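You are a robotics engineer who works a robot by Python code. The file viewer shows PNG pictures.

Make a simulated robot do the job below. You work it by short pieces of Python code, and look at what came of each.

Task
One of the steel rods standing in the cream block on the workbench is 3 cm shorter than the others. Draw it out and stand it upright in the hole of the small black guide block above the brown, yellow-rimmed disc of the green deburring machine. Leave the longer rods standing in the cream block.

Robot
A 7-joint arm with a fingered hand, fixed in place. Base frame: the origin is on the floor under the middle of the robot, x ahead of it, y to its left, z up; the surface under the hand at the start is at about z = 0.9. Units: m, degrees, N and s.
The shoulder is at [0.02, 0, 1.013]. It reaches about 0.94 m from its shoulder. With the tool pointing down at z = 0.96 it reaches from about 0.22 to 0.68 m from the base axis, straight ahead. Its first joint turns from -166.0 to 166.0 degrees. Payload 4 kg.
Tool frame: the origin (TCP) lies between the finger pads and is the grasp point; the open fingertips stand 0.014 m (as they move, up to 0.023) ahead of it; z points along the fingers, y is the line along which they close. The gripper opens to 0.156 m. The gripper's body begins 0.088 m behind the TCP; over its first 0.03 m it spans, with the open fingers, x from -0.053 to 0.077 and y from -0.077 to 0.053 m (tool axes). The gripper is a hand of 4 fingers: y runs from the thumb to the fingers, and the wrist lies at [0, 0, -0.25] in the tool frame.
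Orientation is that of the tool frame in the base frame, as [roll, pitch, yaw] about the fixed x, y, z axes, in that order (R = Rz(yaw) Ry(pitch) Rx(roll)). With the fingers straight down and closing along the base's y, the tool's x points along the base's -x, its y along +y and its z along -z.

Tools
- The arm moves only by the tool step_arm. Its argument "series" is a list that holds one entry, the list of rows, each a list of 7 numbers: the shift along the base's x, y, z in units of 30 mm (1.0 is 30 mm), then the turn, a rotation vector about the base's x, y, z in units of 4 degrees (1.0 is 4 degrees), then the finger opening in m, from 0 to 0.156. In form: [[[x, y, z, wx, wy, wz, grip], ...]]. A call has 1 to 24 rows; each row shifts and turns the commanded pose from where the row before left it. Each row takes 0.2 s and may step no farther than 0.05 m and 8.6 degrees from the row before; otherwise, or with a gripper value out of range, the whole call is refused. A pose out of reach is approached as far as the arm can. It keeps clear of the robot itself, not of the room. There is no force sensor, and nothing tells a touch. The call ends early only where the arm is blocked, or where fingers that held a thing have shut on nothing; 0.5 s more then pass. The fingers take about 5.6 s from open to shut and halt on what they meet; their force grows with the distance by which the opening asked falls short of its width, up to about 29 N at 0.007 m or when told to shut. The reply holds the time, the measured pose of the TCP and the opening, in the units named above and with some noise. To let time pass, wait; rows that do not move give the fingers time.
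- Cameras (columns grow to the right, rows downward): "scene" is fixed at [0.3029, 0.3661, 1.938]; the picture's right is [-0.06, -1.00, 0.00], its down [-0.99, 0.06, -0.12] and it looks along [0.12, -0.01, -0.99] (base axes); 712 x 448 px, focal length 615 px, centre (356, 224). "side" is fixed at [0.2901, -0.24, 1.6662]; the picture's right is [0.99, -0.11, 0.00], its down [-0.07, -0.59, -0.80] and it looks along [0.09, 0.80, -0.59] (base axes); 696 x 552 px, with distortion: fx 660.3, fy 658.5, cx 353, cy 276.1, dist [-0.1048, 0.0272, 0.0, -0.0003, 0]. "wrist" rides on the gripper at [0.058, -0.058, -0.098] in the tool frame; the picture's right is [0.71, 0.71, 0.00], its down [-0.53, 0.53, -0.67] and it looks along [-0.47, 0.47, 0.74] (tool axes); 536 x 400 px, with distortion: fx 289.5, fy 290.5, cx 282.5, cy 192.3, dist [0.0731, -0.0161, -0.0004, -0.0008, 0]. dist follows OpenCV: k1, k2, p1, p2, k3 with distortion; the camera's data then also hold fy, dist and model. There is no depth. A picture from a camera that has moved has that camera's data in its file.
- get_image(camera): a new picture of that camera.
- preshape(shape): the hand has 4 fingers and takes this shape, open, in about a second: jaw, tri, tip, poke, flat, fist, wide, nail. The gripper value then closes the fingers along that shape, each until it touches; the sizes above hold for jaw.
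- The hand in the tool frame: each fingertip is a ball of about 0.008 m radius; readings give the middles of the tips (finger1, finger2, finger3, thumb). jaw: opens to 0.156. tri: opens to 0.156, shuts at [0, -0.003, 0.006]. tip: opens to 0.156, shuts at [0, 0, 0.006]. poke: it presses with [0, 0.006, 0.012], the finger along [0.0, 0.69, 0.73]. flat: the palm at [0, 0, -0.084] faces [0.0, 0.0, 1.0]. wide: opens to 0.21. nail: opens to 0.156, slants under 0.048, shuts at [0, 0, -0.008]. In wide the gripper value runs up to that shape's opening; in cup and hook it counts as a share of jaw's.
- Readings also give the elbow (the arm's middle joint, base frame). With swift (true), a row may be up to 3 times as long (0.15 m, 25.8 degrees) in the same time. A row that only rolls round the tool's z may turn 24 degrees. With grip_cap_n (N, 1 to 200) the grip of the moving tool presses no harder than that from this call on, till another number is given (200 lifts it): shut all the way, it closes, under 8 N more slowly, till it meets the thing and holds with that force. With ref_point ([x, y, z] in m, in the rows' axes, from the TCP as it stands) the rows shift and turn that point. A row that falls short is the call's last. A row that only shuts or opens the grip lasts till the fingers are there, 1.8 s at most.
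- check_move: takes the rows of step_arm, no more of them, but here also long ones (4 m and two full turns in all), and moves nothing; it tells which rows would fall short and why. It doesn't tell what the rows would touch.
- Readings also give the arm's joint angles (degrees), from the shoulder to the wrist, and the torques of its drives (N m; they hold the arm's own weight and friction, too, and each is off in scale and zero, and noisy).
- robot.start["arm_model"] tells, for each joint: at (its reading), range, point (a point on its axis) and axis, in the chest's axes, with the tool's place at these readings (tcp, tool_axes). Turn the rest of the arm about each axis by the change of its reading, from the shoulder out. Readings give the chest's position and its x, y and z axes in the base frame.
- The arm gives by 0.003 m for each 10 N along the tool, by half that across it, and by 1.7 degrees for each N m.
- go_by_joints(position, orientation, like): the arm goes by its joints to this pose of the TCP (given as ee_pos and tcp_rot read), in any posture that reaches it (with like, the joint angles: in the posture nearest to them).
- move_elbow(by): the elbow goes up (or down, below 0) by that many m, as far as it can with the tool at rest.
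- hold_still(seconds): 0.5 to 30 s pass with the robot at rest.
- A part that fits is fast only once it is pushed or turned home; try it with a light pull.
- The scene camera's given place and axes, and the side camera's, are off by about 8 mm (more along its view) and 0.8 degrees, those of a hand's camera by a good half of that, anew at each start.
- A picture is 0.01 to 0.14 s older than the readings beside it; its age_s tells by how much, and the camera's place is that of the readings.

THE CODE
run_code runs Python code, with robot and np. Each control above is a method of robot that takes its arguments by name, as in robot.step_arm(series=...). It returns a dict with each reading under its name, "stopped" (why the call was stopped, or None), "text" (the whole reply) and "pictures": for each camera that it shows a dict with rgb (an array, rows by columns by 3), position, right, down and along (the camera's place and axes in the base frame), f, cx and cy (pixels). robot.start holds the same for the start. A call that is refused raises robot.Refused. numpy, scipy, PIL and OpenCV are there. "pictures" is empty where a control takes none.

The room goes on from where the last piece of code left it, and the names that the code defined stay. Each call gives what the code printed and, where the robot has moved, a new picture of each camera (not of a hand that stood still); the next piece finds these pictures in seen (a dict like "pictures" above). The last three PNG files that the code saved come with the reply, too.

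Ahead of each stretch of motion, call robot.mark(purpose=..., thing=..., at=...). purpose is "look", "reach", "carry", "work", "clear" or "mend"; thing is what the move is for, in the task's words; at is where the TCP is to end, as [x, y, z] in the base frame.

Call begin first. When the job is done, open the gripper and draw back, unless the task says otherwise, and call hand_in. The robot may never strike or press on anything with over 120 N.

Request:
begin()

```text
The code runs in /workdir/runs/start0.
time: 0.0
ee_pos: [0.1749, 0.37, 1.2154]
tcp_rot: [179.9, 0.0, -179.9]
grip_width: 0.1559
shape: jaw
fingertips: [[0.0858, -0.0008, 0.006], [0.0001, 0.086, 0.0058], [-0.0868, 0.0002, 0.0056], [-0.0002, -0.0861, 0.006]]
joint angles: [-0.5, 15.5, 85.3, 71.3, 163.9, -106.8, 170.8]
joint torques: [0.15, -5.98, 1.67, -6.04, 0.08, 0.0, 0.16]
elbow: [0.1073, 0.0369, 1.3291]
chest position: [-0.0009, 0.0003, 1.0142]
chest axes: [[1.0, 0.0, 0.0], [0.0, 1.0, 0.0], [0.0, 0.0, 1.0]]
at 0 s; pictures: scene, wrist, side
```

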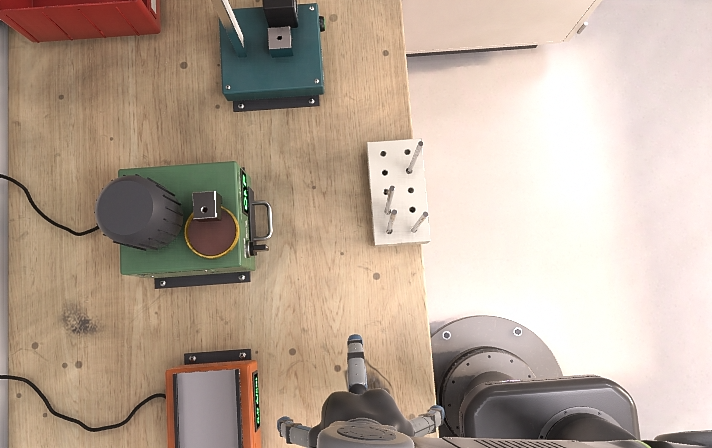

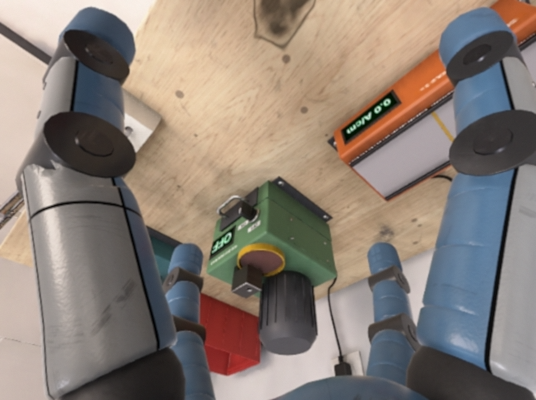

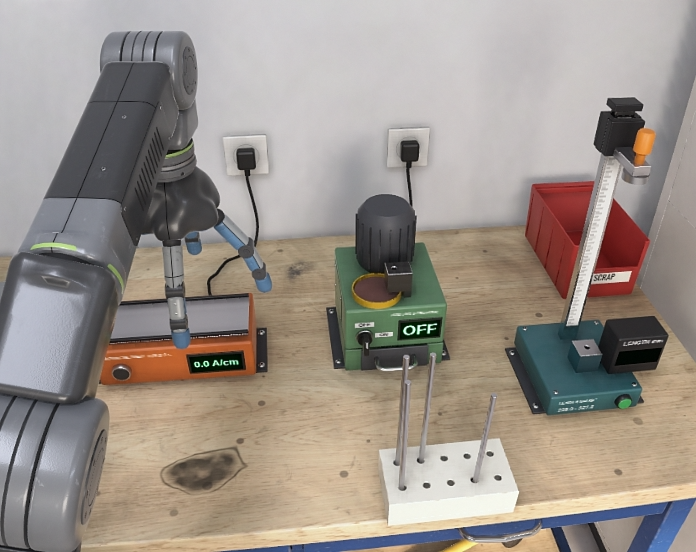

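```python
import pprint, cv2
from PIL import Image
s=robot.start
for k,v in s.items():
    if k=='pictures':
        for c,p in v.items():
            print(c,{a:(b if a!='rgb' else b.shape) for a,b in p.items()})
    else: print(k,v)
P=s['pictures']
def crop(img,x0,y0,x1,y1,sc,name):
    c=cv2.resize(img[y0:y1,x0:x1],None,fx=sc,fy=sc,interpolation=cv2.INTER_CUBIC)
    Image.fromarray(c).save(name)
crop(P['scene']['rgb'],350,125,450,255,8,'a.png')
crop(P['side']['rgb'],365,340,535,535,5,'b.png')
crop(P['scene']['rgb'],160,160,290,280,8,'c.png')
```

```text
stopped None
text time: 0.0
ee_pos: [0.1749, 0.37, 1.2154]
tcp_rot: [179.9, 0.0, -179.9]
grip_width: 0.1559
shape: jaw
fingertips: [[0.0858, -0.0008, 0.006], [0.0001, 0.086, 0.0058], [-0.0868, 0.0002, 0.0056], [-0.0002, -0.0861, 0.006]]
joint angles: [-0.5, 15.5, 85.3, 71.3, 163.9, -106.8, 170.8]
joint torques: [0.15, -5.98, 1.67, -6.04, 0.08, 0.0, 0.16]
elbow: [0.1073, 0.0369, 1.3291]
chest position: [-0.0009, 0.0003, 1.0142]
chest axes: [[1.0, 0.0, 0.0], [0.0, 1.0, 0.0], [0.0, 0.0, 1.0]]
time 0.0
ee_pos [0.1749, 0.37, 1.2154]
tcp_rot [179.9, 0.0, -179.9]
grip_width 0.1559
shape jaw
fingertips [[0.0858, -0.0008, 0.006], [0.0001, 0.086, 0.0058], [-0.0868, 0.0002, 0.0056], [-0.0002, -0.0861, 0.006]]
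joint angles [-0.5, 15.5, 85.3, 71.3, 163.9, -106.8, 170.8]
joint torques [0.15, -5.98, 1.67, -6.04, 0.08, 0.0, 0.16]
elbow [0.1073, 0.0369, 1.3291]
chest position [-0.0009, 0.0003, 1.0142]
chest axes [[1.0, 0.0, 0.0], [0.0, 1.0, 0.0], [0.0, 0.0, 1.0]]
scene {'position': array([0.3029, 0.3661, 1.938 ]), 'right': array([-0.0584, -0.9983,  0.    ]), 'down': array([-0.9911,  0.058 , -0.1202]), 'along': array([ 0.12  , -0.007 , -0.9928]), 'f': 615.4, 'cx': 356.0, 'cy': 224.0, 'age_s': 0.043, 'rgb': (448, 712, 3)}
wrist {'position': array([0.1158, 0.3115, 1.3133]), 'right': array([-7.070e-01,  7.072e-01,  7.000e-04]), 'down': array([0.5271, 0.5262, 0.6673]), 'along': array([ 0.4716,  0.4721, -0.7448]), 'f': 289.5, 'cx': 282.5, 'cy': 192.3, 'fy': 290.5, 'dist': array([ 0.0731, -0.0161, -0.0004, -0.0008,  0.    ]), 'model': 'radial', 'age_s': 0.046, 'rgb': (400, 536, 3)}
side {'position': array([ 0.2901, -0.24  ,  1.6662]), 'right': array([ 0.9937, -0.1124,  0.    ]), 'down': array([-0.0668, -0.5906, -0.8042]), 'along': array([ 0.0904,  0.7991, -0.5943]), 'f': 660.3, 'cx': 353.0, 'cy': 276.1, 'fy': 658.5, 'dist': array([-0.1048,  0.0272,  0.    , -0.0003,  0.    ]), 'model': 'radial', 'age_s': 0.046, 'rgb': (552, 696, 3)}
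arm_model {'at': [-0.52, 15.48, 85.26, 71.29, 163.86, -106.76, 170.83], 'range': [[-164.0, 164.0], [-84.0, 118.0], [-147.0, 147.0], [2.0, 147.0], [-164.0, 164.0], [-115.0, 55.0], [-172.0, 172.0]], 'point': [[0.02, 0.0, -0.1647], [0.02, 0.0, 0.0], [0.0461, 0.0002, 0.0942], [0.1095, 0.038, 0.3131], [0.1359, 0.1363, 0.3809], [0.1737, 0.3705, 0.4523], [0.1737, 0.3705, 0.3823]], 'axis': [[0.0, 0.0, -1.0], [-0.0091, 1.0, 0.0], [0.2668, 0.0024, 0.9637], [-0.9612, 0.0739, 0.2659], [0.1525, 0.9453, 0.2882], [0.9872, -0.1593, 0.0002], [0.0002, -0.0001, -1.0]], 'slides': [False, False, False, False, False, False, False], 'tcp': [0.1737, 0.3705, 0.202], 'tool_axes': [[-1.0, 0.0, -0.0002], [0.0, 1.0, -0.0001], [0.0002, -0.0001, -1.0]]}
at 0 s; pictures: a.png, b.png, c.png
```

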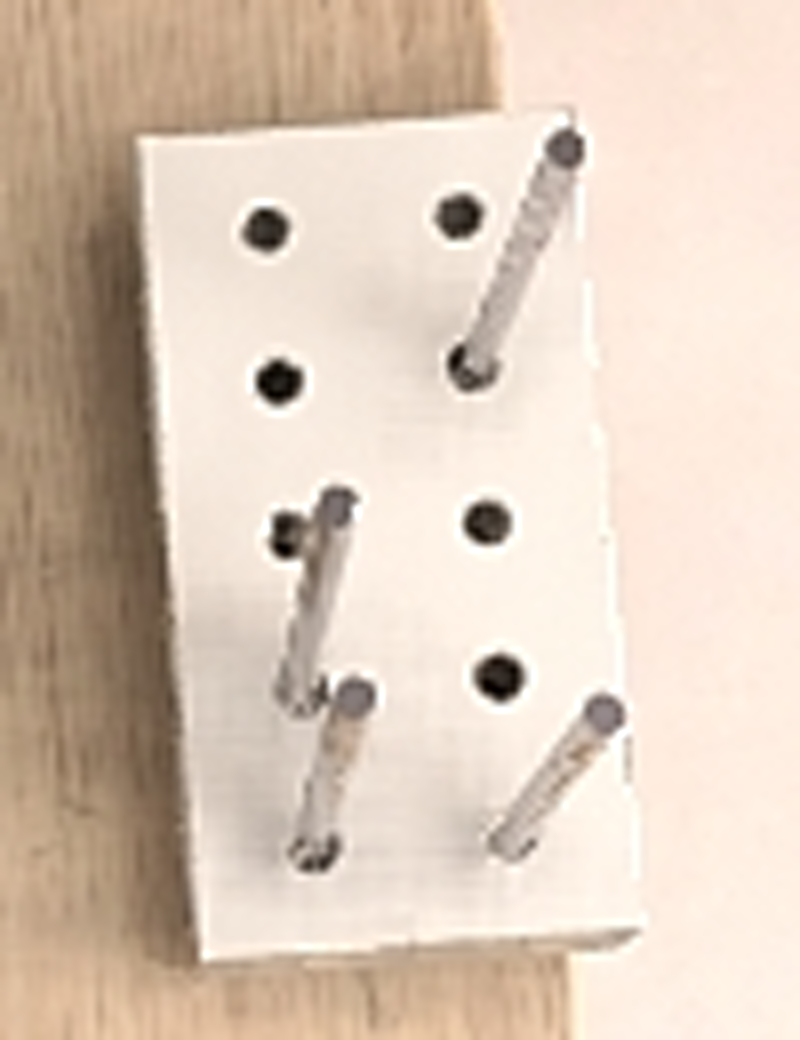

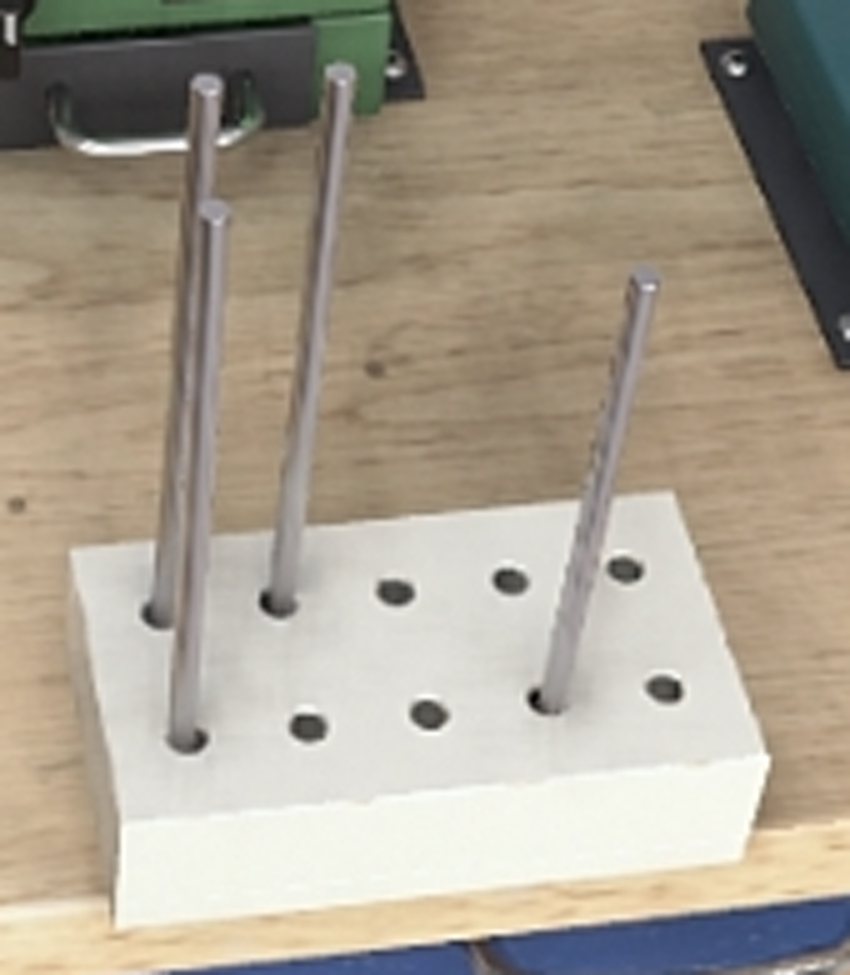

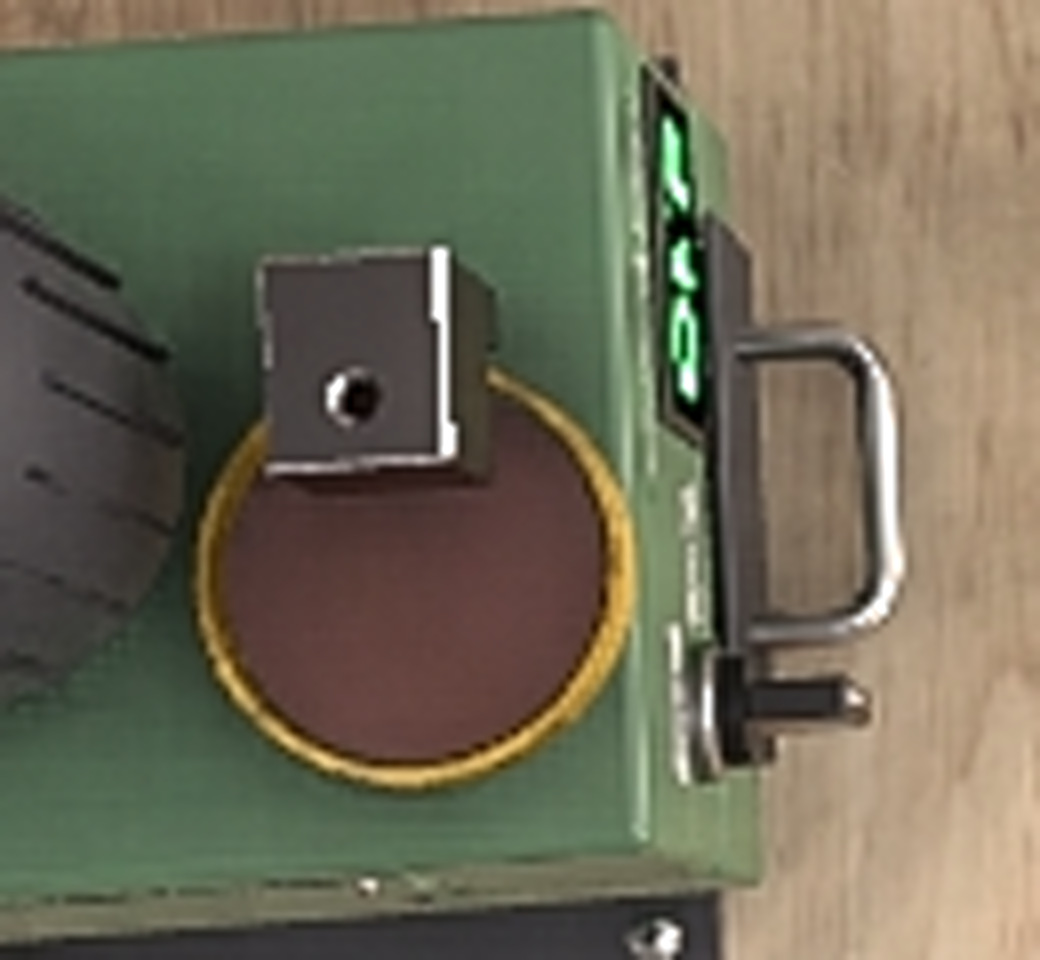

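```python
def avg(cam,n=8):
    ims=[]
    for i in range(n):
        r=robot.get_image(camera=cam)
        p=r['pictures'][cam]; ims.append(p['rgb'].astype(float))
    q=dict(p); q['rgb']=np.clip(np.mean(ims,0),0,255).astype(np.uint8); q['f64']=np.mean(ims,0)
    return q,r
A0={}
for c in ['scene','side','wrist']:
    A0[c],r=avg(c)
print(r['text'])
print({a:b for a,b in A0['wrist'].items() if a not in('rgb','f64')})
crop(A0['side']['rgb'],330,230,460,380,7,'a.png')
crop(A0['wrist']['rgb'],190,160,350,370,5,'b.png')
crop(A0['side']['rgb'],130,150,290,370,5,'c.png')
```

```text
taken
{'position': array([0.1158, 0.3115, 1.3133]), 'right': array([-7.070e-01,  7.072e-01,  7.000e-04]), 'down': array([0.5271, 0.5262, 0.6673]), 'along': array([ 0.4716,  0.4721, -0.7448]), 'f': 289.5, 'cx': 282.5, 'cy': 192.3, 'fy': 290.5, 'dist': array([ 0.0731, -0.0161, -0.0004, -0.0008,  0.    ]), 'model': 'radial', 'age_s': 0.046}
at 0 s; pictures: a.png, b.png, c.png
```

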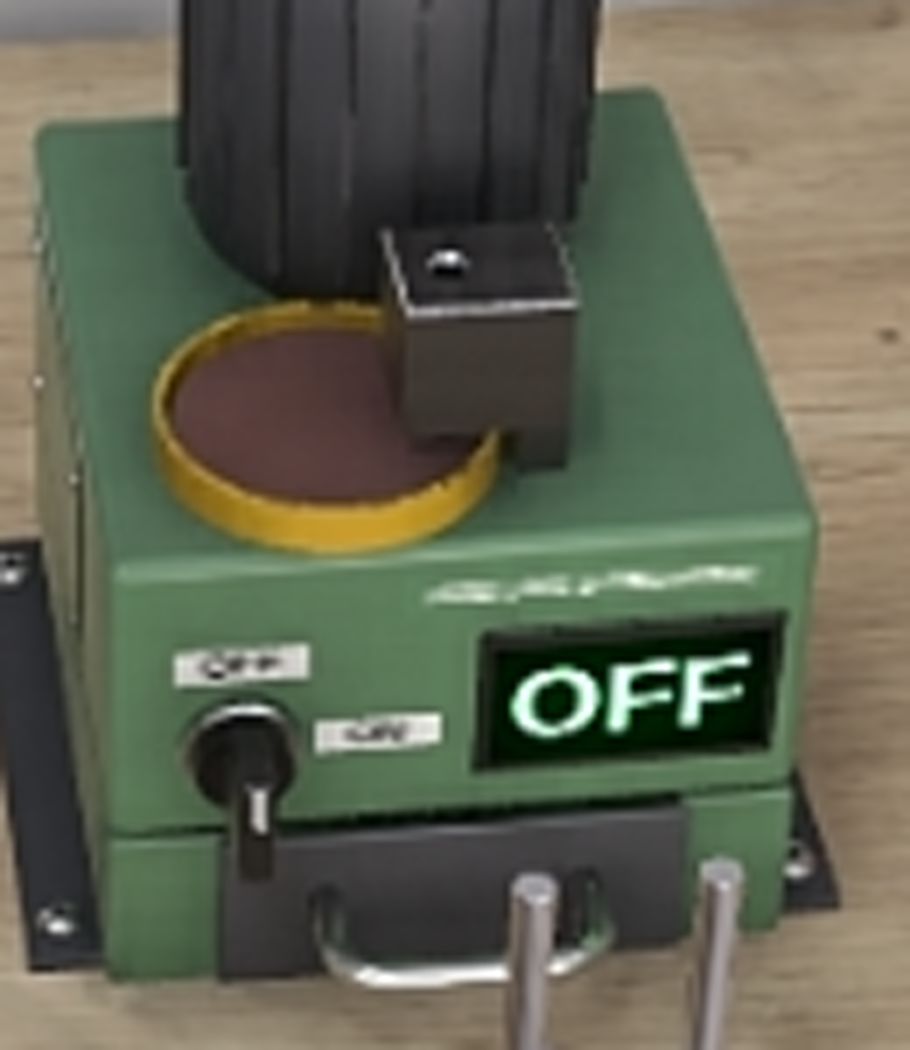

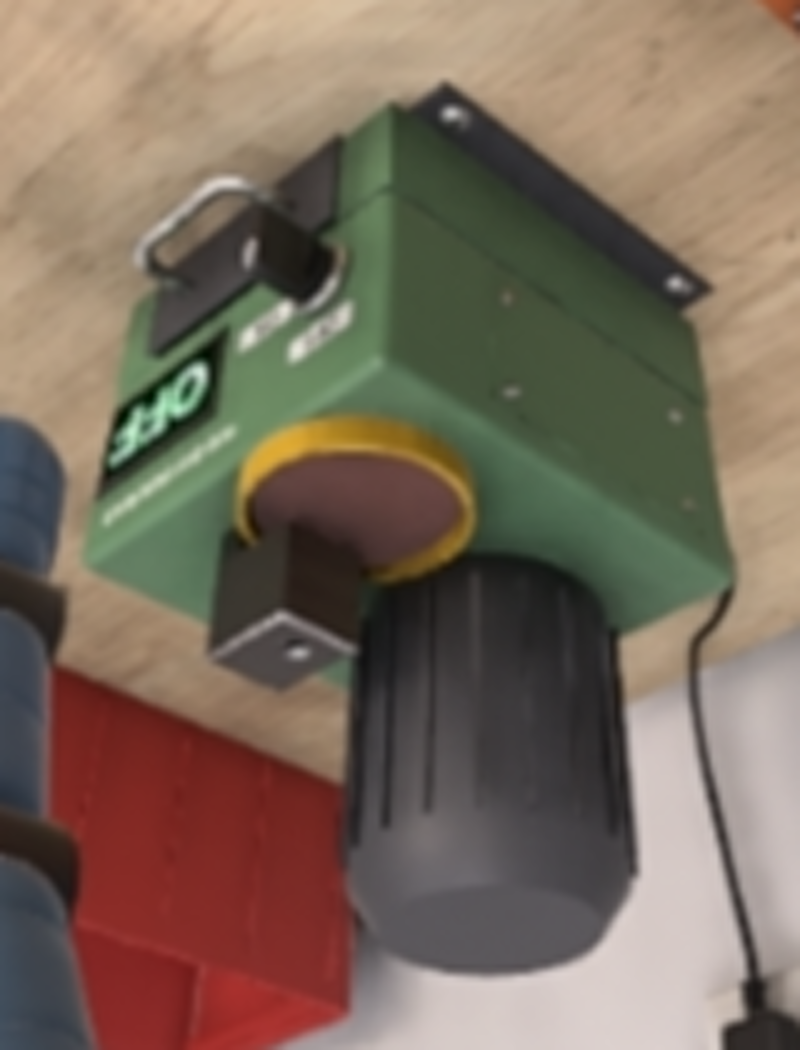

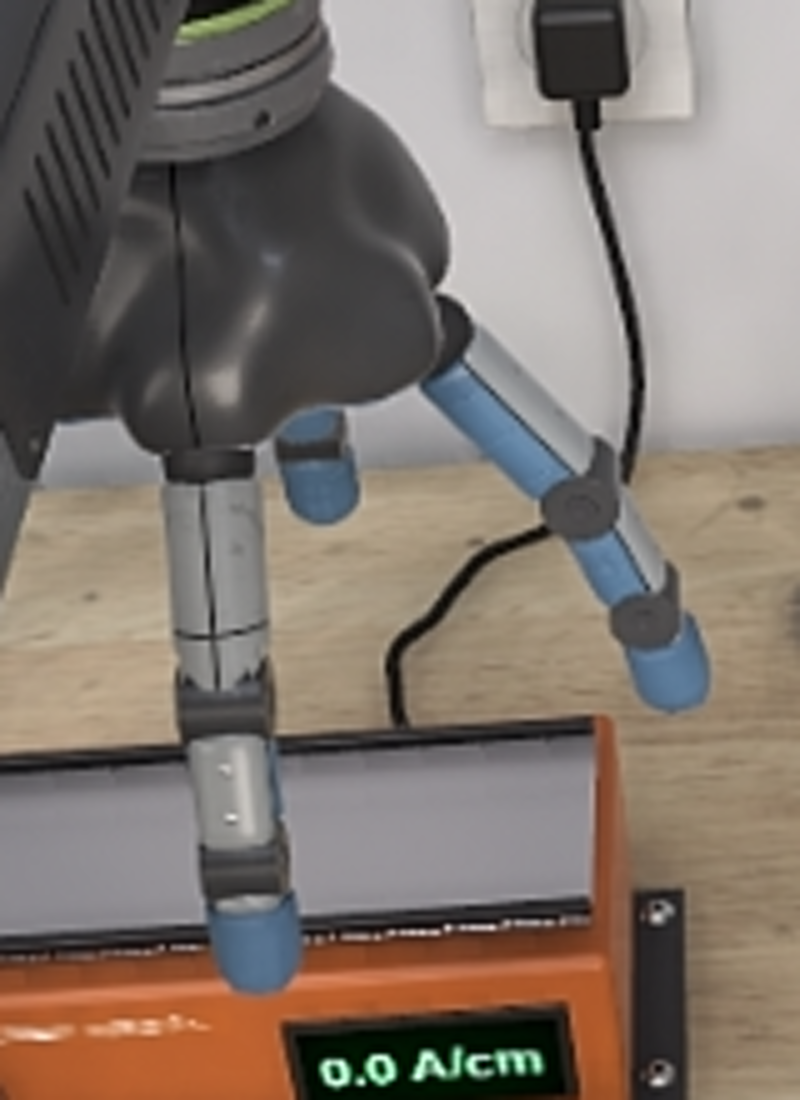

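```python
from scipy.spatial.transform import Rotation as Rot
from scipy.optimize import least_squares
def Kd(c):
    K=np.array([[c['f'],0,c['cx']],[0,c.get('fy',c['f']),c['cy']],[0,0,1.]])
    return K,np.array(c.get('dist',np.zeros(5)),float)
def Rc(c):
    M=np.array([c['right'],c['down'],c['along']],float)
    U,_,Vt=np.linalg.svd(M); return U@Vt
def ray(c,uv):
    K,d=Kd(c); n=cv2.undistortPoints(np.array([[uv]],float),K,d)[0,0]
    v=Rc(c).T@np.array([n[0],n[1],1]); return np.array(c['position'],float),v/np.linalg.norm(v)
def proj(c,X):
    K,d=Kd(c); X=np.atleast_2d(X); Y=(X-c['position'])@Rc(c).T
    return cv2.projectPoints(Y,np.zeros(3),np.zeros(3),K,d)[0][:,0,:]
def tri(obs):
    A=np.zeros((3,3));b=np.zeros(3)
    for c,uv in obs:
        o,v=ray(c,uv); M=np.eye(3)-np.outer(v,v); A+=M; b+=M@o
    X=np.linalg.solve(A,b)
    return X,[np.round(proj(c,X)[0]-uv,1) for c,uv in obs]
def cp(x0,y0,sc): return lambda u,v:(x0+u/sc,y0+v/sc)
sa=cp(350,125,8); sb=cp(365,340,5); sc_=cp(160,160,8); sd=cp(330,230,7); wb=cp(190,160,5)
F={
'topS':dict(scene=sa(565,148),side=sb(645,277)),
'topA':dict(scene=sa(338,505),side=sb(340,72)),
'topB':dict(scene=sa(355,694),side=sb(206,84)),
'topC':dict(scene=sa(604,713),side=sb(215,209)),
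'hS':dict(scene=sa(472,368),side=sb(547,701)),
'hA':dict(scene=sa(302,692),side=sb(278,603)),
'hB':dict(scene=sa(314,850),side=sb(160,614)),
'hC':dict(scene=sa(512,838),side=sb(187,740)),
'h1':dict(scene=sa(267,229),side=sb(625,570)),
'h2':dict(scene=sa(279,381),side=sb(510,581)),
'h3':dict(scene=sa(291,535),side=sb(395,592)),
'h4':dict(scene=sa(459,216),side=sb(665,689)),
'h5':dict(scene=sa(487,522),side=sb(429,715)),
'h6':dict(scene=sa(499,677),side=sb(308,727)),
'c1':dict(scene=sa(138,138),side=sb(673,491)),
'c2':dict(scene=sa(572,109),side=sb(768,755)),
'c3':dict(scene=sa(645,925),side=sb(121,822)),
'c4':dict(scene=sa(203,960),side=sb(70,549)),
'G':dict(scene=sc_(353,398),side=sd(448,263),wrist=wb(297,649)),
'g1':dict(scene=sc_(258,262),side=sd(553,222),wrist=wb(281,691)),
'g2':dict(scene=sc_(443,250),side=sd(578,303),wrist=wb(211,657)),
'g3':dict(scene=sc_(453,458),side=sd(409,313),wrist=wb(284,612)),
'g4':dict(scene=sc_(268,472),side=sd(384,230),wrist=wb(357,651)),
}
for k,o in F.items():
    X,e=tri([(A0[c],uv) for c,uv in o.items()]); print(k,np.round(X,4),e)
```

```text
topS [0.5107 0.2643 1.1057] [array([ 0. , -0.2]), array([-0.3,  0. ])]
topA [0.4456 0.3097 1.1355] [array([ 0. , -0.6]), array([-0.6,  0.1])]
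topB [0.4138 0.309  1.1358] [array([ 0. , -0.5]), array([-0.5,  0.1])]
topC [0.4083 0.2684 1.1363] [array([ 0. , -0.6]), array([-0.7,  0.1])]
hS [0.5069 0.2666 0.942 ] [array([ 0. , -0.5]), array([-0.7,  0.1])]
hA [0.442 0.306 0.943] [array([ 0. , -0.8]), array([-1. ,  0.1])]
hB [0.4096 0.3057 0.9436] [array([ 0. , -0.9]), array([-1.1,  0.1])]
hC [0.4099 0.2653 0.9432] [array([ 0., -1.]), array([-1.3,  0.1])]
h1 [0.5391 0.3068 0.9409] [array([ 0.1, -0.7]), array([-0.8,  0.1])]
h2 [0.5067 0.3065 0.9418] [array([ 0. , -0.6]), array([-0.8,  0.1])]
h3 [0.4745 0.3061 0.9426] [array([ 0. , -0.7]), array([-0.9,  0.1])]
h4 [0.5392 0.267  0.941 ] [array([ 0. , -0.6]), array([-0.7,  0.1])]
h5 [0.4747 0.2658 0.9425] [array([ 0. , -0.7]), array([-0.8,  0.1])]
h6 [0.4425 0.2657 0.943 ] [array([ 0. , -0.7]), array([-0.8,  0.1])]
c1 [0.56   0.3323 0.9406] [array([ 0.1, -0.7]), array([-0.9,  0.1])]
c2 [0.5598 0.2423 0.9426] [array([ 0. , -0.4]), array([-0.5,  0.1])]
c3 [0.3894 0.2402 0.9471] [array([ 0. , -0.5]), array([-0.7,  0.1])]
c4 [0.3886 0.3296 0.9444] [array([ 0., -1.]), array([-1.2,  0.1])]
G [0.4435 0.5706 1.0757] [array([ 1.9, -2.6]), array([-1.1, -0.6]), array([ 1.8, -0.4])]
g1 [0.4698 0.5869 1.0732] [array([ 2.3, -2.9]), array([-1.2, -0.6]), array([ 2.1, -0.3])]
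g2 [0.4692 0.5554 1.0737] [array([ 1.2, -2.3]), array([-1.4, -0.6]), array([ 1. , -0.5])]
g3 [0.4318 0.5542 1.0749] [array([ 1.4, -2.5]), array([-1.4, -0.5]), array([ 1.3, -0.4])]
g4 [0.4316 0.5857 1.0751] [array([ 2.2, -2.9]), array([-1. , -0.7]), array([ 2.2, -0.4])]
at 0 s; pictures: none, as the robot has not moved
```

```python
AM=s['arm_model']; q0=np.array(AM['at']); PT=np.array(AM['point']); AX=np.array(AM['axis']); AX/=np.linalg.norm(AX,axis=1)[:,None]
LIM=np.array(AM['range']); CH=np.array([0,0,1.0134])
def fk(q):
    R=np.eye(3);t=np.zeros(3);pts=[]
    for i in range(7):
        pts.append(R@PT[i]+t+CH)
        Ri=Rot.from_rotvec(AX[i]*np.radians(q[i]-q0[i])).as_matrix()
        t=t+R@(PT[i]-Ri@PT[i]); R=R@Ri
    return R@np.array(AM['tcp'])+t+CH, R@np.array(AM['tool_axes']).T, np.array(pts)
def Rside(yaw):
    h=np.array([np.cos(np.radians(yaw)),np.sin(np.radians(yaw)),0]); up=np.array([0,0,1.])
    # tool (1,-1,0)/sqrt2 = up ; tool (1,1,0)/sqrt2 = z x up
    l=np.cross(h,up)
    return np.array([(up+l)/2**.5,(l-up)/2**.5,h]).T
def ik(p,R,qi,w=1e-4):
    def f(q):
        a,b,_=fk(q)
        return np.r_[(a-p),0.3*Rot.from_matrix(b@R.T).as_rotvec(),w*np.radians(q-qi)]
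    r=least_squares(f,np.clip(qi,LIM[:,0]+.01,LIM[:,1]-.01),bounds=(LIM[:,0],LIM[:,1]))
    return r.x,np.linalg.norm(r.fun[:6])
print(np.linalg.det(Rside(60)), Rot.from_matrix(Rside(60)).as_euler('xyz',degrees=True))
rng=np.random.default_rng(0)
for name,p,yaw in [('pre',[0.475,0.195,1.07],65),('guide',[0.44,0.565,1.25],55)]:
    print(name); sol=[]
    for i in range(30):
        q,e=ik(np.array(p),Rside(yaw),rng.uniform(LIM[:,0],LIM[:,1]) if i else q0)
        if e<1e-3: sol.append(q)
    for q in sorted(sol,key=lambda q:q[2]): print(np.round(q),np.round(fk(q)[2][3],2))
# motor
print(tri([(A0['scene'],(125,206)),(A0['side'],(386,205)),(A0['wrist'],wb(490,930))]))
import inspect
print([m for m in dir(robot) if not m.startswith('_')])
```

```text
1.0 [-90. -45. -30.]
pre
[-102.  -47.  -95.  131.  -97.  -37.  169.] [ 0.11 -0.23  1.23]
[-101.  -53.  -92.  131.   78.   31.   -9.] [ 0.11 -0.25  1.21]
[-101.  -55.  -92.  131.   76.   30.   -8.] [ 0.11 -0.25  1.2 ]
[-102.  -71.  -86.  131. -127.  -16. -172.] [ 0.12 -0.29  1.12]
[-102.  -71.  -86.  131. -128.  -16. -172.] [ 0.12 -0.29  1.12]
[ -67.   40.  -82.  131.  -53. -109. -172.] [0.14 0.18 1.26]
[ 38.  12.  35. 131. -77. -72. 171.] [ 0.11 -0.04  1.33]
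[ 47.  13.  44. 131. -79. -70. 171.] [ 0.11 -0.06  1.32]
[ 62.  19.  61. 131. -82. -64. 169.] [ 0.11 -0.09  1.32]
[ 72.  27.  73. 131.  94.  55. -12.] [ 0.1  -0.14  1.3 ]
[ 77.  39.  81. 131.  87.  44. -12.] [ 0.1  -0.2   1.26]
[ 78.  51.  86. 131.  80.  34. -10.] [ 0.11 -0.24  1.22]
[  79.   56.   88.  131. -104.  -29.  172.] [ 0.11 -0.26  1.2 ]
[  78.   71.   94.  131. -128.  -16. -172.] [ 0.12 -0.29  1.12]
[ 112.  -49.   94.  131.  -46. -115. -166.] [0.15 0.22 1.23]
[ 112.  -49.   94.  131.  -46. -115. -166.] [0.15 0.22 1.23]
[  78.   78.   96.  131. -150.  -12. -152.] [ 0.12 -0.3   1.08]
[  77.   81.   97.  131. -164.  -11. -140.] [ 0.13 -0.31  1.07]
[ 77.  83.  97. 131.   7.  11.  48.] [ 0.13 -0.31  1.06]
[ 113.  -41.   98.  131.  -52. -109. -172.] [0.14 0.18 1.26]
[ 68. 118. 112. 131.  99. -35. -60.] [ 0.16 -0.26  0.87]
guide
[ 156.  -12. -147.   97.    3.  -18.  126.] [0.1  0.06 1.33]
[ -81.  106. -147.   97.  -15.  -70.  -73.] [0.09 0.31 0.95]
[ 164.  -13. -138.   97.    7.  -18.  120.] [0.11 0.05 1.32]
[ 164.  -13. -138.   97.    7.  -18.  119.] [0.11 0.05 1.32]
[-107.   76. -114.   97.  146.   55.   71.] [-0.04  0.31  1.11]
[-110.   25.  -73.   98.  145.   26.   11.] [0.   0.15 1.31]
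[-98.  16. -53.  98. -26. -21. 172.] [0.03 0.11 1.32]
[-76.  12. -26.  98. 164.  19. -25.] [0.06 0.09 1.33]
[-71.  11. -21.  98. -14. -19. 152.] [0.06 0.09 1.33]
[ -4.  17.  57.  97.  15. -19. 106.] [0.13 0.04 1.32]
[  -4.   17.   58.   97. -164.   19.  -75.] [0.13 0.04 1.32]
[  -4.   17.   58.   97. -164.   19.  -75.] [0.13 0.04 1.32]
[  78.  -84.   59.   97.  -30.  -60. -101.] [-0.02  0.32  1.07]
[  3.  22.  68.  97.  23. -20.  93.] [0.15 0.03 1.31]
[  3.  22.  69.  97.  24. -21.  92.] [0.16 0.03 1.31]
[ 69. -65.  73.  97. 142.  49.  60.] [-0.05  0.28  1.16]
[ 69. -65.  74.  97. 142.  49.  60.] [-0.05  0.28  1.16]
[  6.  65. 106.  97.  40. -44.  29.] [0.31 0.   1.16]
[ -0.  80. 117.  97.  35. -53.  13.] [0.34 0.03 1.09]
[ -2.  84. 120.  97.  34. -55.   9.] [0.34 0.05 1.07]
[-22. 105. 145.  97.  21. -67. -17.] [0.31 0.14 0.96]
(array([0.44494656, 0.65987384, 1.13348511]), [array([ 2.9, -2.5]), array([0.1, 0.1]), array([3.3, 0.7])])
['Refused', 'start']
at 0 s; pictures: none, as the robot has not moved
```

```python
def Reul(e): return Rot.from_euler('xyz',e,degrees=True).as_matrix()
def rows_from(poses,grips,p0,R0):
    rows=[];p=np.array(p0,float);R=R0
    for (pn,Rn),g in zip(poses,grips):
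        rows.append([*((np.array(pn)-p)/0.03),*(np.degrees(Rot.from_matrix(Rn@R.T).as_rotvec())/4),g]); p=np.array(pn,float);R=Rn
    return [[float(x) for x in r] for r in rows]
p0=np.array(s['ee_pos']); R0=Reul([180,0,180])
for yaw in [45,50,55,60]:
    h=np.array([np.cos(np.radians(yaw)),np.sin(np.radians(yaw)),0])
    for name,p in [('pre',np.array([0.51,0.265,1.07])-0.07*h),('gr',np.array([0.51,0.265,1.07])),('up',np.array([0.51,0.265,1.15])),('gd',np.array([0.44,0.565,1.25])),('in',np.array([0.44,0.565,1.19]))]:
        q,e=ik(p,Rside(yaw),np.array([30,15,50,-40,-50,150.]))
        print(yaw,name,np.round(q),round(e,4),np.round(fk(q)[2][3],2))
yaw=55;h=np.array([np.cos(np.radians(yaw)),np.sin(np.radians(yaw)),0])
pre=np.array([0.51,0.265,1.07])-0.07*h
print(np.degrees(Rot.from_matrix(Rside(yaw)@R0.T).as_rotvec()))
r=robot.check_move(series=[rows_from([(pre,Rside(yaw))],[0.06],p0,R0)])
print(r)
```

```text
Traceback (most recent call last):
  File "code5", line 12, in <module>
    q,e=ik(p,Rside(yaw),np.array([30,15,50,-40,-50,150.]))
        ~~^^^^^^^^^^^^^^^^^^^^^^^^^^^^^^^^^^^^^^^^^^^^^^^^
  File "code4", line 20, in ik
    r=least_squares(f,np.clip(qi,LIM[:,0]+.01,LIM[:,1]-.01),bounds=(LIM[:,0],LIM[:,1]))
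                      ~~~~~~~^^^^^^^^^^^^^^^^^^^^^^^^^^^^^^
ValueError: operands could not be broadcast together with shapes (6,) (7,) (7,)
at 0 s; pictures: none, as the robot has not moved
```

```python
for yaw in [45,50,55,60]:
    h=np.array([np.cos(np.radians(yaw)),np.sin(np.radians(yaw)),0])
    for name,p in [('pre',np.array([0.51,0.265,1.07])-0.07*h),('gr',np.array([0.51,0.265,1.07])),('up',np.array([0.51,0.265,1.15])),('gd',np.array([0.44,0.565,1.25])),('in',np.array([0.44,0.565,1.19]))]:
        q,e=ik(p,Rside(yaw),np.array([30,15,50,120,-40,-50,150.]))
        print(yaw,name,np.round(q),round(e,4),np.round(fk(q)[2][3],2))
yaw=55;h=np.array([np.cos(np.radians(yaw)),np.sin(np.radians(yaw)),0])
pre=np.array([0.51,0.265,1.07])-0.07*h
print(np.degrees(Rot.from_matrix(Rside(yaw)@R0.T).as_rotvec()))
r=robot.check_move(series=[rows_from([(pre,Rside(yaw))],[0.06],p0,R0)])
print(r)
```

```text
45 pre [ 35.  -4.  42. 147. -43. -63. 161.] 0.0 [0.04 0.02 1.34]
45 gr [ 32.   9.  49. 136. -35. -54. 150.] 0.0 [ 0.1  -0.02  1.33]
45 up [ 79.  25. 104. 132. -33. -32. 139.] 0.0 [ 0.08 -0.12  1.31]
45 gd [-16.  16.  50.  97.  43. -28.  83.] 0.0 [0.12 0.06 1.32]
45 in [-16.  20.  49. 103.  33. -35.  92.] 0.0 [0.14 0.07 1.31]
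50 pre [ 38.  -0.  42. 143. -52. -65. 163.] 0.0 [0.06 0.   1.34]
50 gr [ 34.  11.  49. 134. -45. -55. 155.] 0.0 [ 0.11 -0.03  1.33]
50 up [ 77.  26. 100. 129. -49. -32. 151.] 0.0 [ 0.09 -0.13  1.31]
50 gd [-18.  14.  43.  97.  28. -22.  99.] 0.0 [0.11 0.06 1.32]
50 in [-16.  18.  46. 103.  20. -30. 104.] 0.0 [0.13 0.06 1.31]
55 pre [ 41.   4.  42. 139. -61. -67. 166.] 0.0 [ 0.08 -0.01  1.34]
55 gr [ 35.  14.  48. 131. -55. -56. 159.] 0.0 [ 0.12 -0.04  1.32]
55 up [ 76.  17.  93. 127. -62. -42. 168.] 0.0 [ 0.08 -0.08  1.33]
55 gd [-16.  14.  42.  97.   7. -18. 119.] 0.0 [0.11 0.05 1.32]
55 in [-12.  18.  47. 103.   6. -27. 116.] 0.0 [0.14 0.05 1.31]
60 pre [ 42.   9.  41. 135. -70. -68. 168.] 0.0 [ 0.09 -0.03  1.33]
60 gr [ 36.  17.  46. 128. -63. -58. 163.] 0.0 [ 0.13 -0.05  1.32]
60 up [ 71.  25.  89. 124. -74. -40. 172.] 0.0 [ 0.1  -0.12  1.31]
60 gd [ -8.  15.  49.  97. -14. -17. 137.] 0.0 [0.13 0.04 1.32]
60 in [ -9.  19.  48. 103. -10. -25. 130.] 0.0 [0.15 0.05 1.31]
[  78.75130371   93.85214912 -122.04907195]
{'stopped': None, 'text': 'would fall short: row 1 (row 1: joint 5, 7 at its end (1 is at the shoulder); short by 0.36 m and 171.0 degrees; another posture of the arm reaches the last pose)\nfingertips at the last pose, as now bent (base frame): [[0.522, 0.178, 1.131], [0.522, 0.178, 1.009], [0.422, 0.248, 1.009], [0.422, 0.248, 1.131]]', 'would fall short': 'row 1 (row 1: joint 5, 7 at its end (1 is at the shoulder); short by 0.36 m and 171.0 degrees; another posture of the arm reaches the last pose)', 'fingertips at the last pose, as now bent (base frame)': [[0.522, 0.178, 1.131], [0.522, 0.178, 1.009], [0.422, 0.248, 1.009], [0.422, 0.248, 1.131]], 'pictures': {}}
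at 0 s; pictures: scene, wrist, side
```

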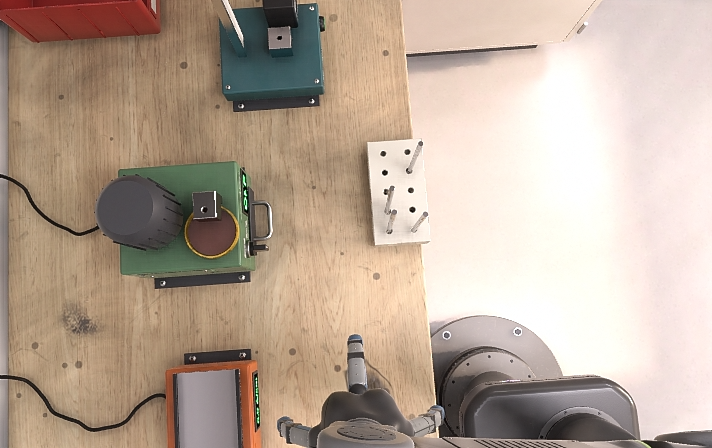

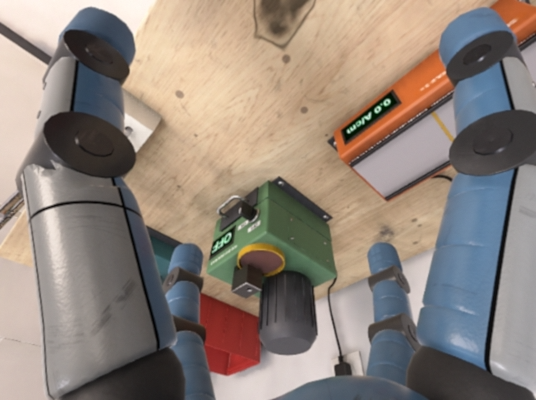

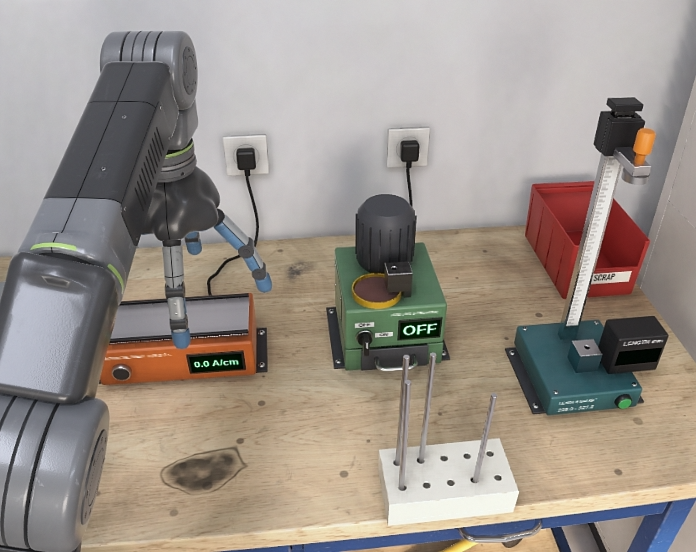

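```python
RODS={k:(tri([(A0[c],uv) for c,uv in F['h'+k].items()])[0],tri([(A0[c],uv) for c,uv in F['top'+k].items()])[0]) for k in 'SABC'}
def handpts(p,R,g):
    pts=[];r=g/2+0.008
    for d in [(1,0),(0,1),(-1,0),(0,-1)]:
        for t in np.linspace(0,1,8):
            rr=0.042+(r-0.042)*t+0.012*np.sin(np.pi*t); pts.append([d[0]*rr,d[1]*rr,-0.084+0.097*t,0.011])
    for z in np.linspace(-0.11,-0.3,6): pts.append([0,0,z,0.056])
    pts.append([0.058,-0.058,-0.098,0.03])
    pts=np.array(pts); return pts[:,:3]@R.T+p,pts[:,3]
def clear(p,R,g,keys='SABC'):
    X,rad=handpts(p,R,g);m=9
    for k in keys:
        a,b=RODS[k]; L=a+(b-a)*np.linspace(0,1,40)[:,None]
        m=min(m,(np.linalg.norm(X[:,None]-L[None],axis=2).min(1)-rad-0.0035).min())
    return m
def bez(Ps,t):
    Ps=[np.array(p,float) for p in Ps]
    while len(Ps)>1: Ps=[a+(b-a)*t for a,b in zip(Ps[:-1],Ps[1:])]
    return Ps[0]
yaw=55;h=np.array([np.cos(np.radians(yaw)),np.sin(np.radians(yaw)),0]); RG=Rside(yaw)
pre=np.array([0.51,0.265,1.095])-0.06*h
rv=Rot.from_matrix(RG@R0.T).as_rotvec(); an=np.linalg.norm(rv); rv2=-rv/an*(2*np.pi-an)
w=np.ones(24); w[0]=0.55;w[1]=0.9;w[-1]=0.4;w[-2]=0.75;w[-3]=0.95; T=np.cumsum(w)/w.sum()
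poses=[(bez([p0,[0.34,0.30,1.29],[0.48,0.10,1.25],pre],t),Rot.from_rotvec(rv2*t).as_matrix()@R0) for t in T]
grips=[max(0.05,0.156-0.0056*(i+1)) for i in range(24)]
q=q0.copy()
for (p,R),g in zip(poses,grips):
    q,e=ik(p,R,q,1e-3); print(np.round(p,3),np.round(q),round(e,4),np.round(fk(q)[2][5],2),round(clear(p,R,g+0.02),3))
rows1=rows_from(poses,grips,p0,R0)
print(np.max([np.linalg.norm(r[3:6])*4 for r in rows1]))
print(robot.check_move(series=[rows1])['text'])
```

```text
[0.187 0.365 1.221] [  -4.   17.   84.   69.  159. -110.  167.] 0.0 [0.18 0.37 1.47] 0.15
[0.206 0.355 1.228] [  -7.   18.   82.   67.  153. -113.  161.] 0.0 [0.18 0.38 1.48] 0.144
[0.228 0.343 1.236] [  -8.   17.   81.   67.  147. -115.  152.] 0.0 [0.18 0.38 1.48] 0.139
[0.248 0.33  1.242] [  -5.   16.   81.   68.  142. -115.  143.] 0.0 [0.17 0.37 1.48] 0.135
[0.269 0.317 1.246] [   1.   13.   84.   71.  139. -112.  133.] 0.0 [0.17 0.37 1.47] 0.132
[0.289 0.303 1.249] [  13.   12.   94.   75.  135. -109.  126.] 0.0 [0.17 0.36 1.46] 0.129
[0.308 0.288 1.251] [  23.   17.  108.   81.  125. -109.  122.] 0.0 [0.17 0.34 1.45] 0.125
[0.326 0.274 1.252] [  29.   22.  118.   87.  117. -108.  118.] 0.0 [0.16 0.32 1.44] 0.117
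[0.344 0.26  1.251] [  34.   27.  125.   94.  109. -107.  114.] 0.0 [0.16 0.3  1.42] 0.096
[0.36  0.246 1.249] [  39.   32.  130.  101.  102. -105.  109.] 0.0 [0.16 0.28 1.4 ] 0.075
[0.376 0.233 1.245] [  43.   37.  134.  108.   95. -102.  104.] 0.0 [0.16 0.26 1.38] 0.058
[0.391 0.221 1.24 ] [ 47.  42. 136. 114.  89. -99.  98.] 0.0 [0.17 0.23 1.35] 0.049
[0.405 0.21  1.234] [ 51.  47. 138. 121.  82. -94.  93.] 0.0 [0.17 0.2  1.33] 0.05
[0.418 0.201 1.226] [ 55.  53. 138. 127.  76. -89.  87.] 0.0 [0.18 0.18 1.31] 0.058
[0.43  0.193 1.218] [ 58.  58. 138. 132.  70. -83.  81.] 0.0 [0.19 0.15 1.28] 0.069
[0.441 0.186 1.207] [ 62.  64. 136. 137.  64. -75.  74.] 0.0 [0.2  0.12 1.25] 0.059
[0.45  0.182 1.196] [ 66.  69. 133. 140.  58. -67.  67.] 0.0 [0.22 0.1  1.23] 0.051
[0.458 0.181 1.183] [ 69.  74. 129. 142.  52. -58.  60.] 0.0 [0.23 0.07 1.2 ] 0.045
[0.464 0.181 1.168] [ 72.  78. 124. 143.  47. -48.  53.] 0.0 [0.25 0.05 1.18] 0.044
[0.47  0.185 1.152] [ 74.  81. 119. 143.  43. -38.  46.] 0.0 [0.27 0.03 1.16] 0.045
[0.473 0.191 1.135] [ 76.  82. 114. 142.  39. -28.  40.] 0.0 [0.29 0.02 1.14] 0.045
[0.475 0.201 1.118] [ 76.  82. 109. 140.  35. -19.  35.] 0.0 [0.31 0.01 1.12] 0.042
[0.476 0.21  1.103] [ 75.  82. 105. 138.  32. -12.  31.] 0.0 [0.32 0.01 1.1 ] 0.038
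[0.476 0.216 1.095] [ 75.  82. 103. 137.  31.  -9.  29.] 0.0 [0.33 0.01 1.1 ] 0.036
8.295635227905183
every row is in reach
fingertips at the last pose, as now bent (base frame): [[0.528, 0.186, 1.156], [0.528, 0.186, 1.034], [0.428, 0.256, 1.034], [0.428, 0.256, 1.156]]
at 0 s; pictures: scene, wrist, side
```

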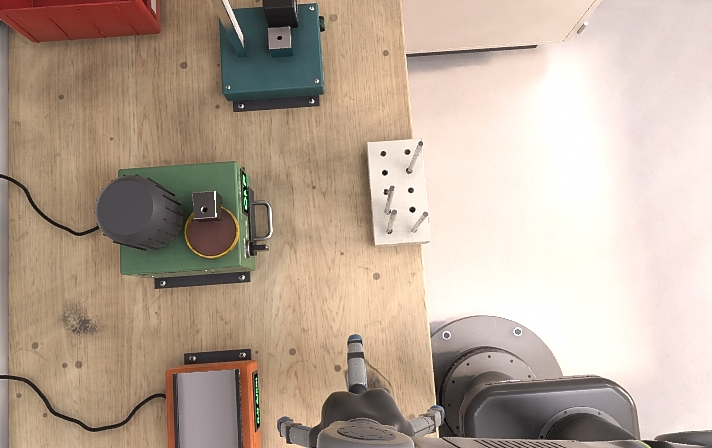

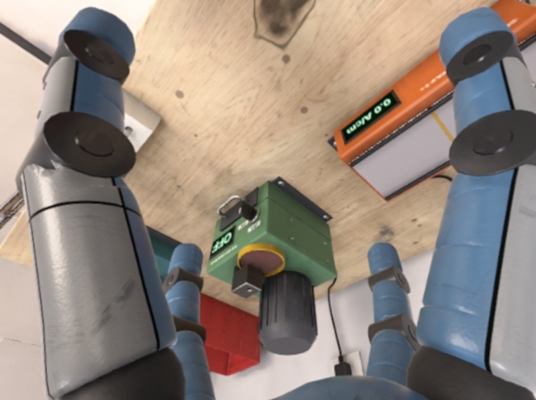

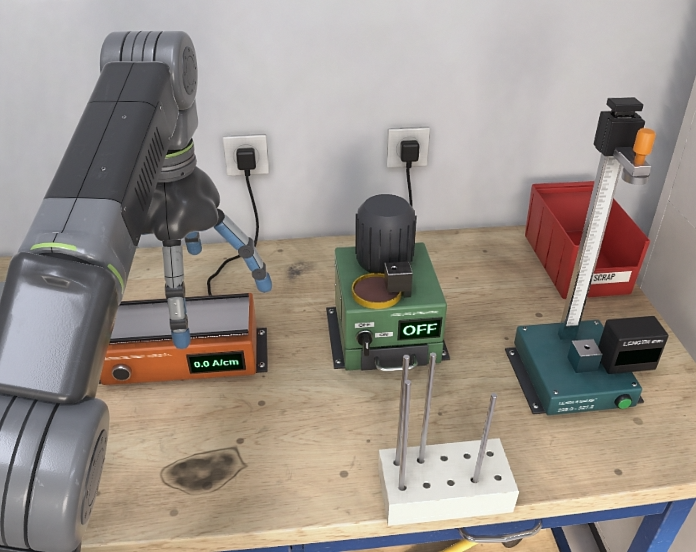

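```python
poses=[(bez([p0,[0.31,0.27,1.225],[0.47,0.11,1.25],pre],t),Rot.from_rotvec(rv2*t).as_matrix()@R0) for t in T]
q=q0.copy()
for (p,R),g in zip(poses,grips):
    q,e=ik(p,R,q,1e-3); print(np.round(p,3),np.round(q),round(e,4),np.round(fk(q)[2][3],2),round(clear(p,R,g+0.02),3))
rest=[(np.array(p),RG) for p in [[0.51,0.265,1.07],[0.51,0.265,1.15],[0.52,0.35,1.22],[0.49,0.47,1.26],[0.44,0.567,1.26],[0.44,0.567,1.19],[0.39,0.49,1.21]]]
for p,R in rest:
    q,e=ik(p,R,q,1e-3); print(np.round(p,3),np.round(q),round(e,4),np.round(fk(q)[2][3],2),round(clear(p,R,0.05,'ABC'),3))
rows1=rows_from(poses,grips,p0,R0)
print(robot.check_move(series=[rows1])['text'])
al=poses[1::2]+rest
print(robot.check_move(series=[rows_from(al,[0.05]*len(al),p0,R0)])['text'])
```

```text
[0.185 0.363 1.216] [  -1.   16.   85.   71.  161. -108.  167.] 0.0 [0.11 0.04 1.33] 0.149
[0.201 0.35  1.217] [  -1.   15.   85.   71.  156. -110.  160.] 0.0 [0.11 0.04 1.33] 0.14
[0.22  0.336 1.219] [   2.   14.   87.   73.  151. -111.  152.] 0.0 [0.1  0.03 1.33] 0.131
[0.238 0.321 1.22 ] [   9.   13.   92.   76.  147. -110.  144.] 0.0 [0.1  0.03 1.33] 0.123
[0.256 0.306 1.221] [  17.   14.  102.   80.  139. -110.  138.] 0.0 [0.1  0.01 1.33] 0.116
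[0.275 0.292 1.222] [  23.   18.  111.   85.  131. -110.  134.] 0.0 [ 0.12 -0.    1.33] 0.11
[0.293 0.277 1.223] [  28.   22.  119.   90.  123. -110.  129.] 0.0 [ 0.13 -0.02  1.32] 0.104
[0.31  0.263 1.223] [  32.   26.  124.   96.  115. -109.  124.] 0.0 [ 0.14 -0.04  1.31] 0.099
[0.328 0.249 1.222] [  36.   31.  129.  102.  108. -108.  119.] 0.0 [ 0.16 -0.06  1.31] 0.093
[0.345 0.237 1.221] [  40.   35.  133.  108.  101. -107.  114.] 0.0 [ 0.17 -0.09  1.29] 0.076
[0.361 0.225 1.219] [  43.   40.  136.  114.   95. -104.  108.] 0.0 [ 0.17 -0.11  1.28] 0.06
[0.376 0.214 1.216] [  47.   45.  138.  120.   88. -101.  102.] 0.0 [ 0.18 -0.14  1.26] 0.051
[0.391 0.204 1.212] [ 51.  50. 139. 126.  82. -97.  96.] 0.0 [ 0.18 -0.16  1.25] 0.05
[0.405 0.196 1.208] [ 55.  55. 139. 131.  76. -91.  89.] 0.0 [ 0.18 -0.19  1.22] 0.056
[0.418 0.19  1.201] [ 58.  60. 138. 136.  69. -85.  82.] 0.0 [ 0.18 -0.22  1.2 ] 0.052
[0.43  0.185 1.194] [ 62.  66. 136. 140.  63. -77.  76.] 0.0 [ 0.18 -0.24  1.17] 0.047
[0.441 0.182 1.185] [ 66.  71. 133. 143.  57. -69.  68.] 0.0 [ 0.17 -0.26  1.15] 0.042
[0.45  0.181 1.175] [ 69.  75. 129. 144.  52. -59.  61.] 0.0 [ 0.16 -0.28  1.12] 0.039
[0.458 0.183 1.163] [ 72.  79. 124. 145.  47. -49.  54.] 0.0 [ 0.15 -0.29  1.1 ] 0.04
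[0.465 0.186 1.149] [ 74.  82. 119. 144.  42. -39.  47.] 0.0 [ 0.14 -0.3   1.08] 0.042
[0.47  0.193 1.134] [ 76.  83. 114. 143.  39. -29.  40.] 0.0 [ 0.13 -0.3   1.07] 0.042
[0.474 0.202 1.117] [ 76.  82. 109. 141.  35. -19.  35.] 0.0 [ 0.13 -0.3   1.07] 0.04
[0.475 0.21  1.103] [ 75.  82. 105. 138.  32. -13.  31.] 0.0 [ 0.14 -0.3   1.07] 0.038
[0.476 0.216 1.095] [ 75.  82. 103. 137.  31.  -9.  29.] 0.0 [ 0.14 -0.3   1.07] 0.036
[0.51  0.265 1.07 ] [ 61.  87.  99. 131.  25. -16.  27.] 0.0 [ 0.21 -0.27  1.04] 0.034
[0.51  0.265 1.15 ] [ 63.  73. 107. 127.  36. -12.  33.] 0.0 [ 0.19 -0.26  1.12] 0.034
[0.52 0.35 1.22] [ 49.  61. 108. 115.  43. -16.  36.] 0.0 [ 0.23 -0.19  1.18] 0.037
[0.49 0.47 1.26] [ 28.  53. 104. 103.  45. -26.  39.] 0.0 [ 0.26 -0.09  1.22] 0.069
[0.44  0.567 1.26 ] [  9.  51.  98.  96.  43. -36.  41.] 0.0 [ 0.27 -0.    1.22] 0.118
[0.44  0.567 1.19 ] [  8.  59.  96. 103.  29. -41.  48.] 0.0 [ 0.3  -0.    1.18] 0.078
[0.39 0.49 1.21] [ 24.  58. 109. 119.  35. -45.  47.] 0.0 [ 0.28 -0.08  1.2 ] 0.085
every row is in reach
fingertips at the last pose, as now bent (base frame): [[0.528, 0.186, 1.156], [0.528, 0.187, 1.034], [0.428, 0.256, 1.034], [0.428, 0.256, 1.156]]
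every row is in reach
fingertips at the last pose, as now bent (base frame): [[0.442, 0.461, 1.271], [0.442, 0.461, 1.149], [0.342, 0.53, 1.149], [0.342, 0.53, 1.271]]
at 0 s; pictures: scene, wrist, side
```

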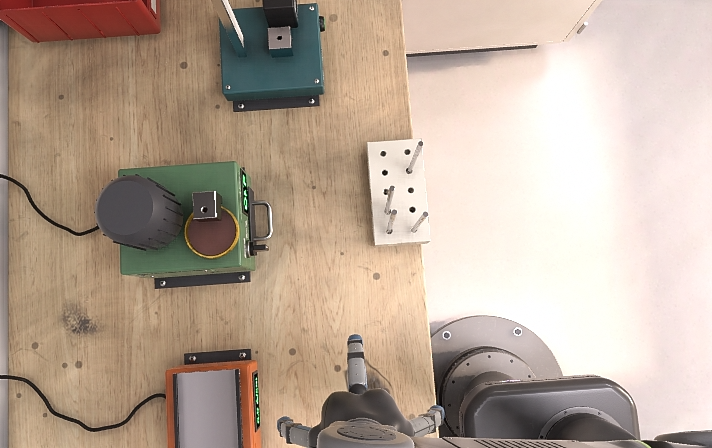

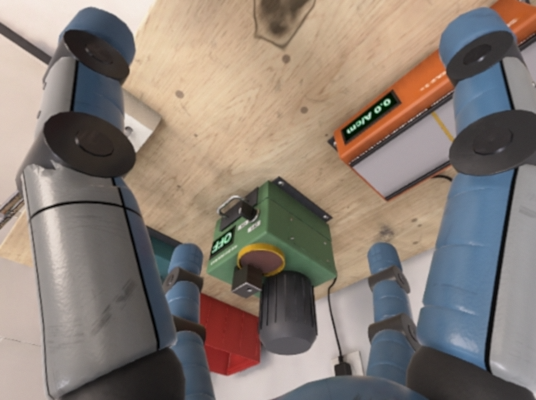

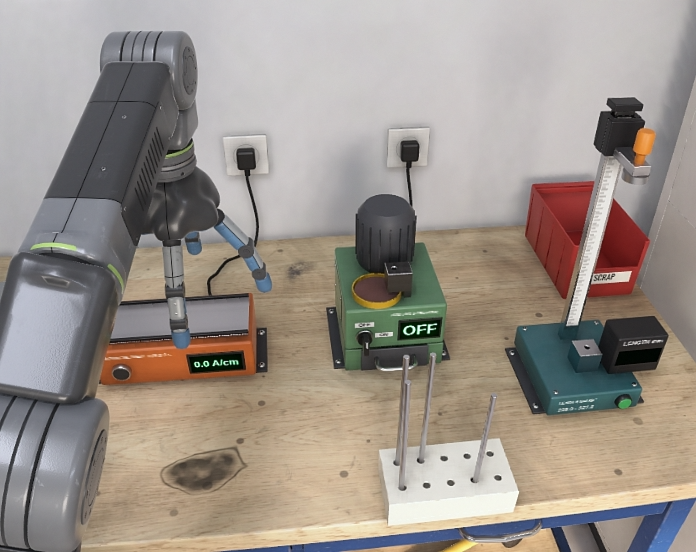

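```python
robot.mark(purpose="reach",thing="short steel rod",at=[0.510,0.265,1.07])
r=robot.step_arm(series=[rows1]); print(r['text'])
cmd_p,cmd_R=poses[-1]
S1=r
A1={}
for c in ['scene','side','wrist']: A1[c],_=avg(c)
print({a:b for a,b in A1['wrist'].items() if a not in('rgb','f64')})
crop(A1['wrist']['rgb'],0,0,536,400,2,'a.png')
```

```text
time: 5.3
ee_pos: [0.4737, 0.2169, 1.0927]
tcp_rot: [-89.9, -45.0, -35.0]
grip_width: 0.0499
shape: jaw
fingertips: [[0.0332, -0.0002, 0.0059], [0.0003, 0.0336, 0.0053], [-0.0331, 0.0005, 0.0064], [-0.0005, -0.0336, 0.0061]]
joint angles: [74.7, 82.0, 102.8, 137.6, 29.8, -9.3, 29.9]
joint torques: [-0.22, -10.49, 7.3, -1.85, -0.06, 0.49, 0.19]
elbow: [0.1399, -0.3014, 1.0681]
joints allow a turn about the tool's z of: [200.0, -360.0]
chest position: [-0.0009, 0.0003, 1.0142]
chest axes: [[1.0, 0.0, 0.0], [0.0, 1.0, 0.0], [0.0, 0.0, 1.0]]
{'position': array([0.4183, 0.1363, 1.1755]), 'right': array([ 0.8198, -0.5726,  0.    ]), 'down': array([-0.3808, -0.5452, -0.7468]), 'along': array([ 0.4276,  0.6123, -0.665 ]), 'f': 289.5, 'cx': 282.5, 'cy': 192.3, 'fy': 290.5, 'dist': array([ 0.0731, -0.0161, -0.0004, -0.0008,  0.    ]), 'model': 'radial', 'age_s': 0.034}
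at 5 s; pictures: scene, wrist, side, a.png
```

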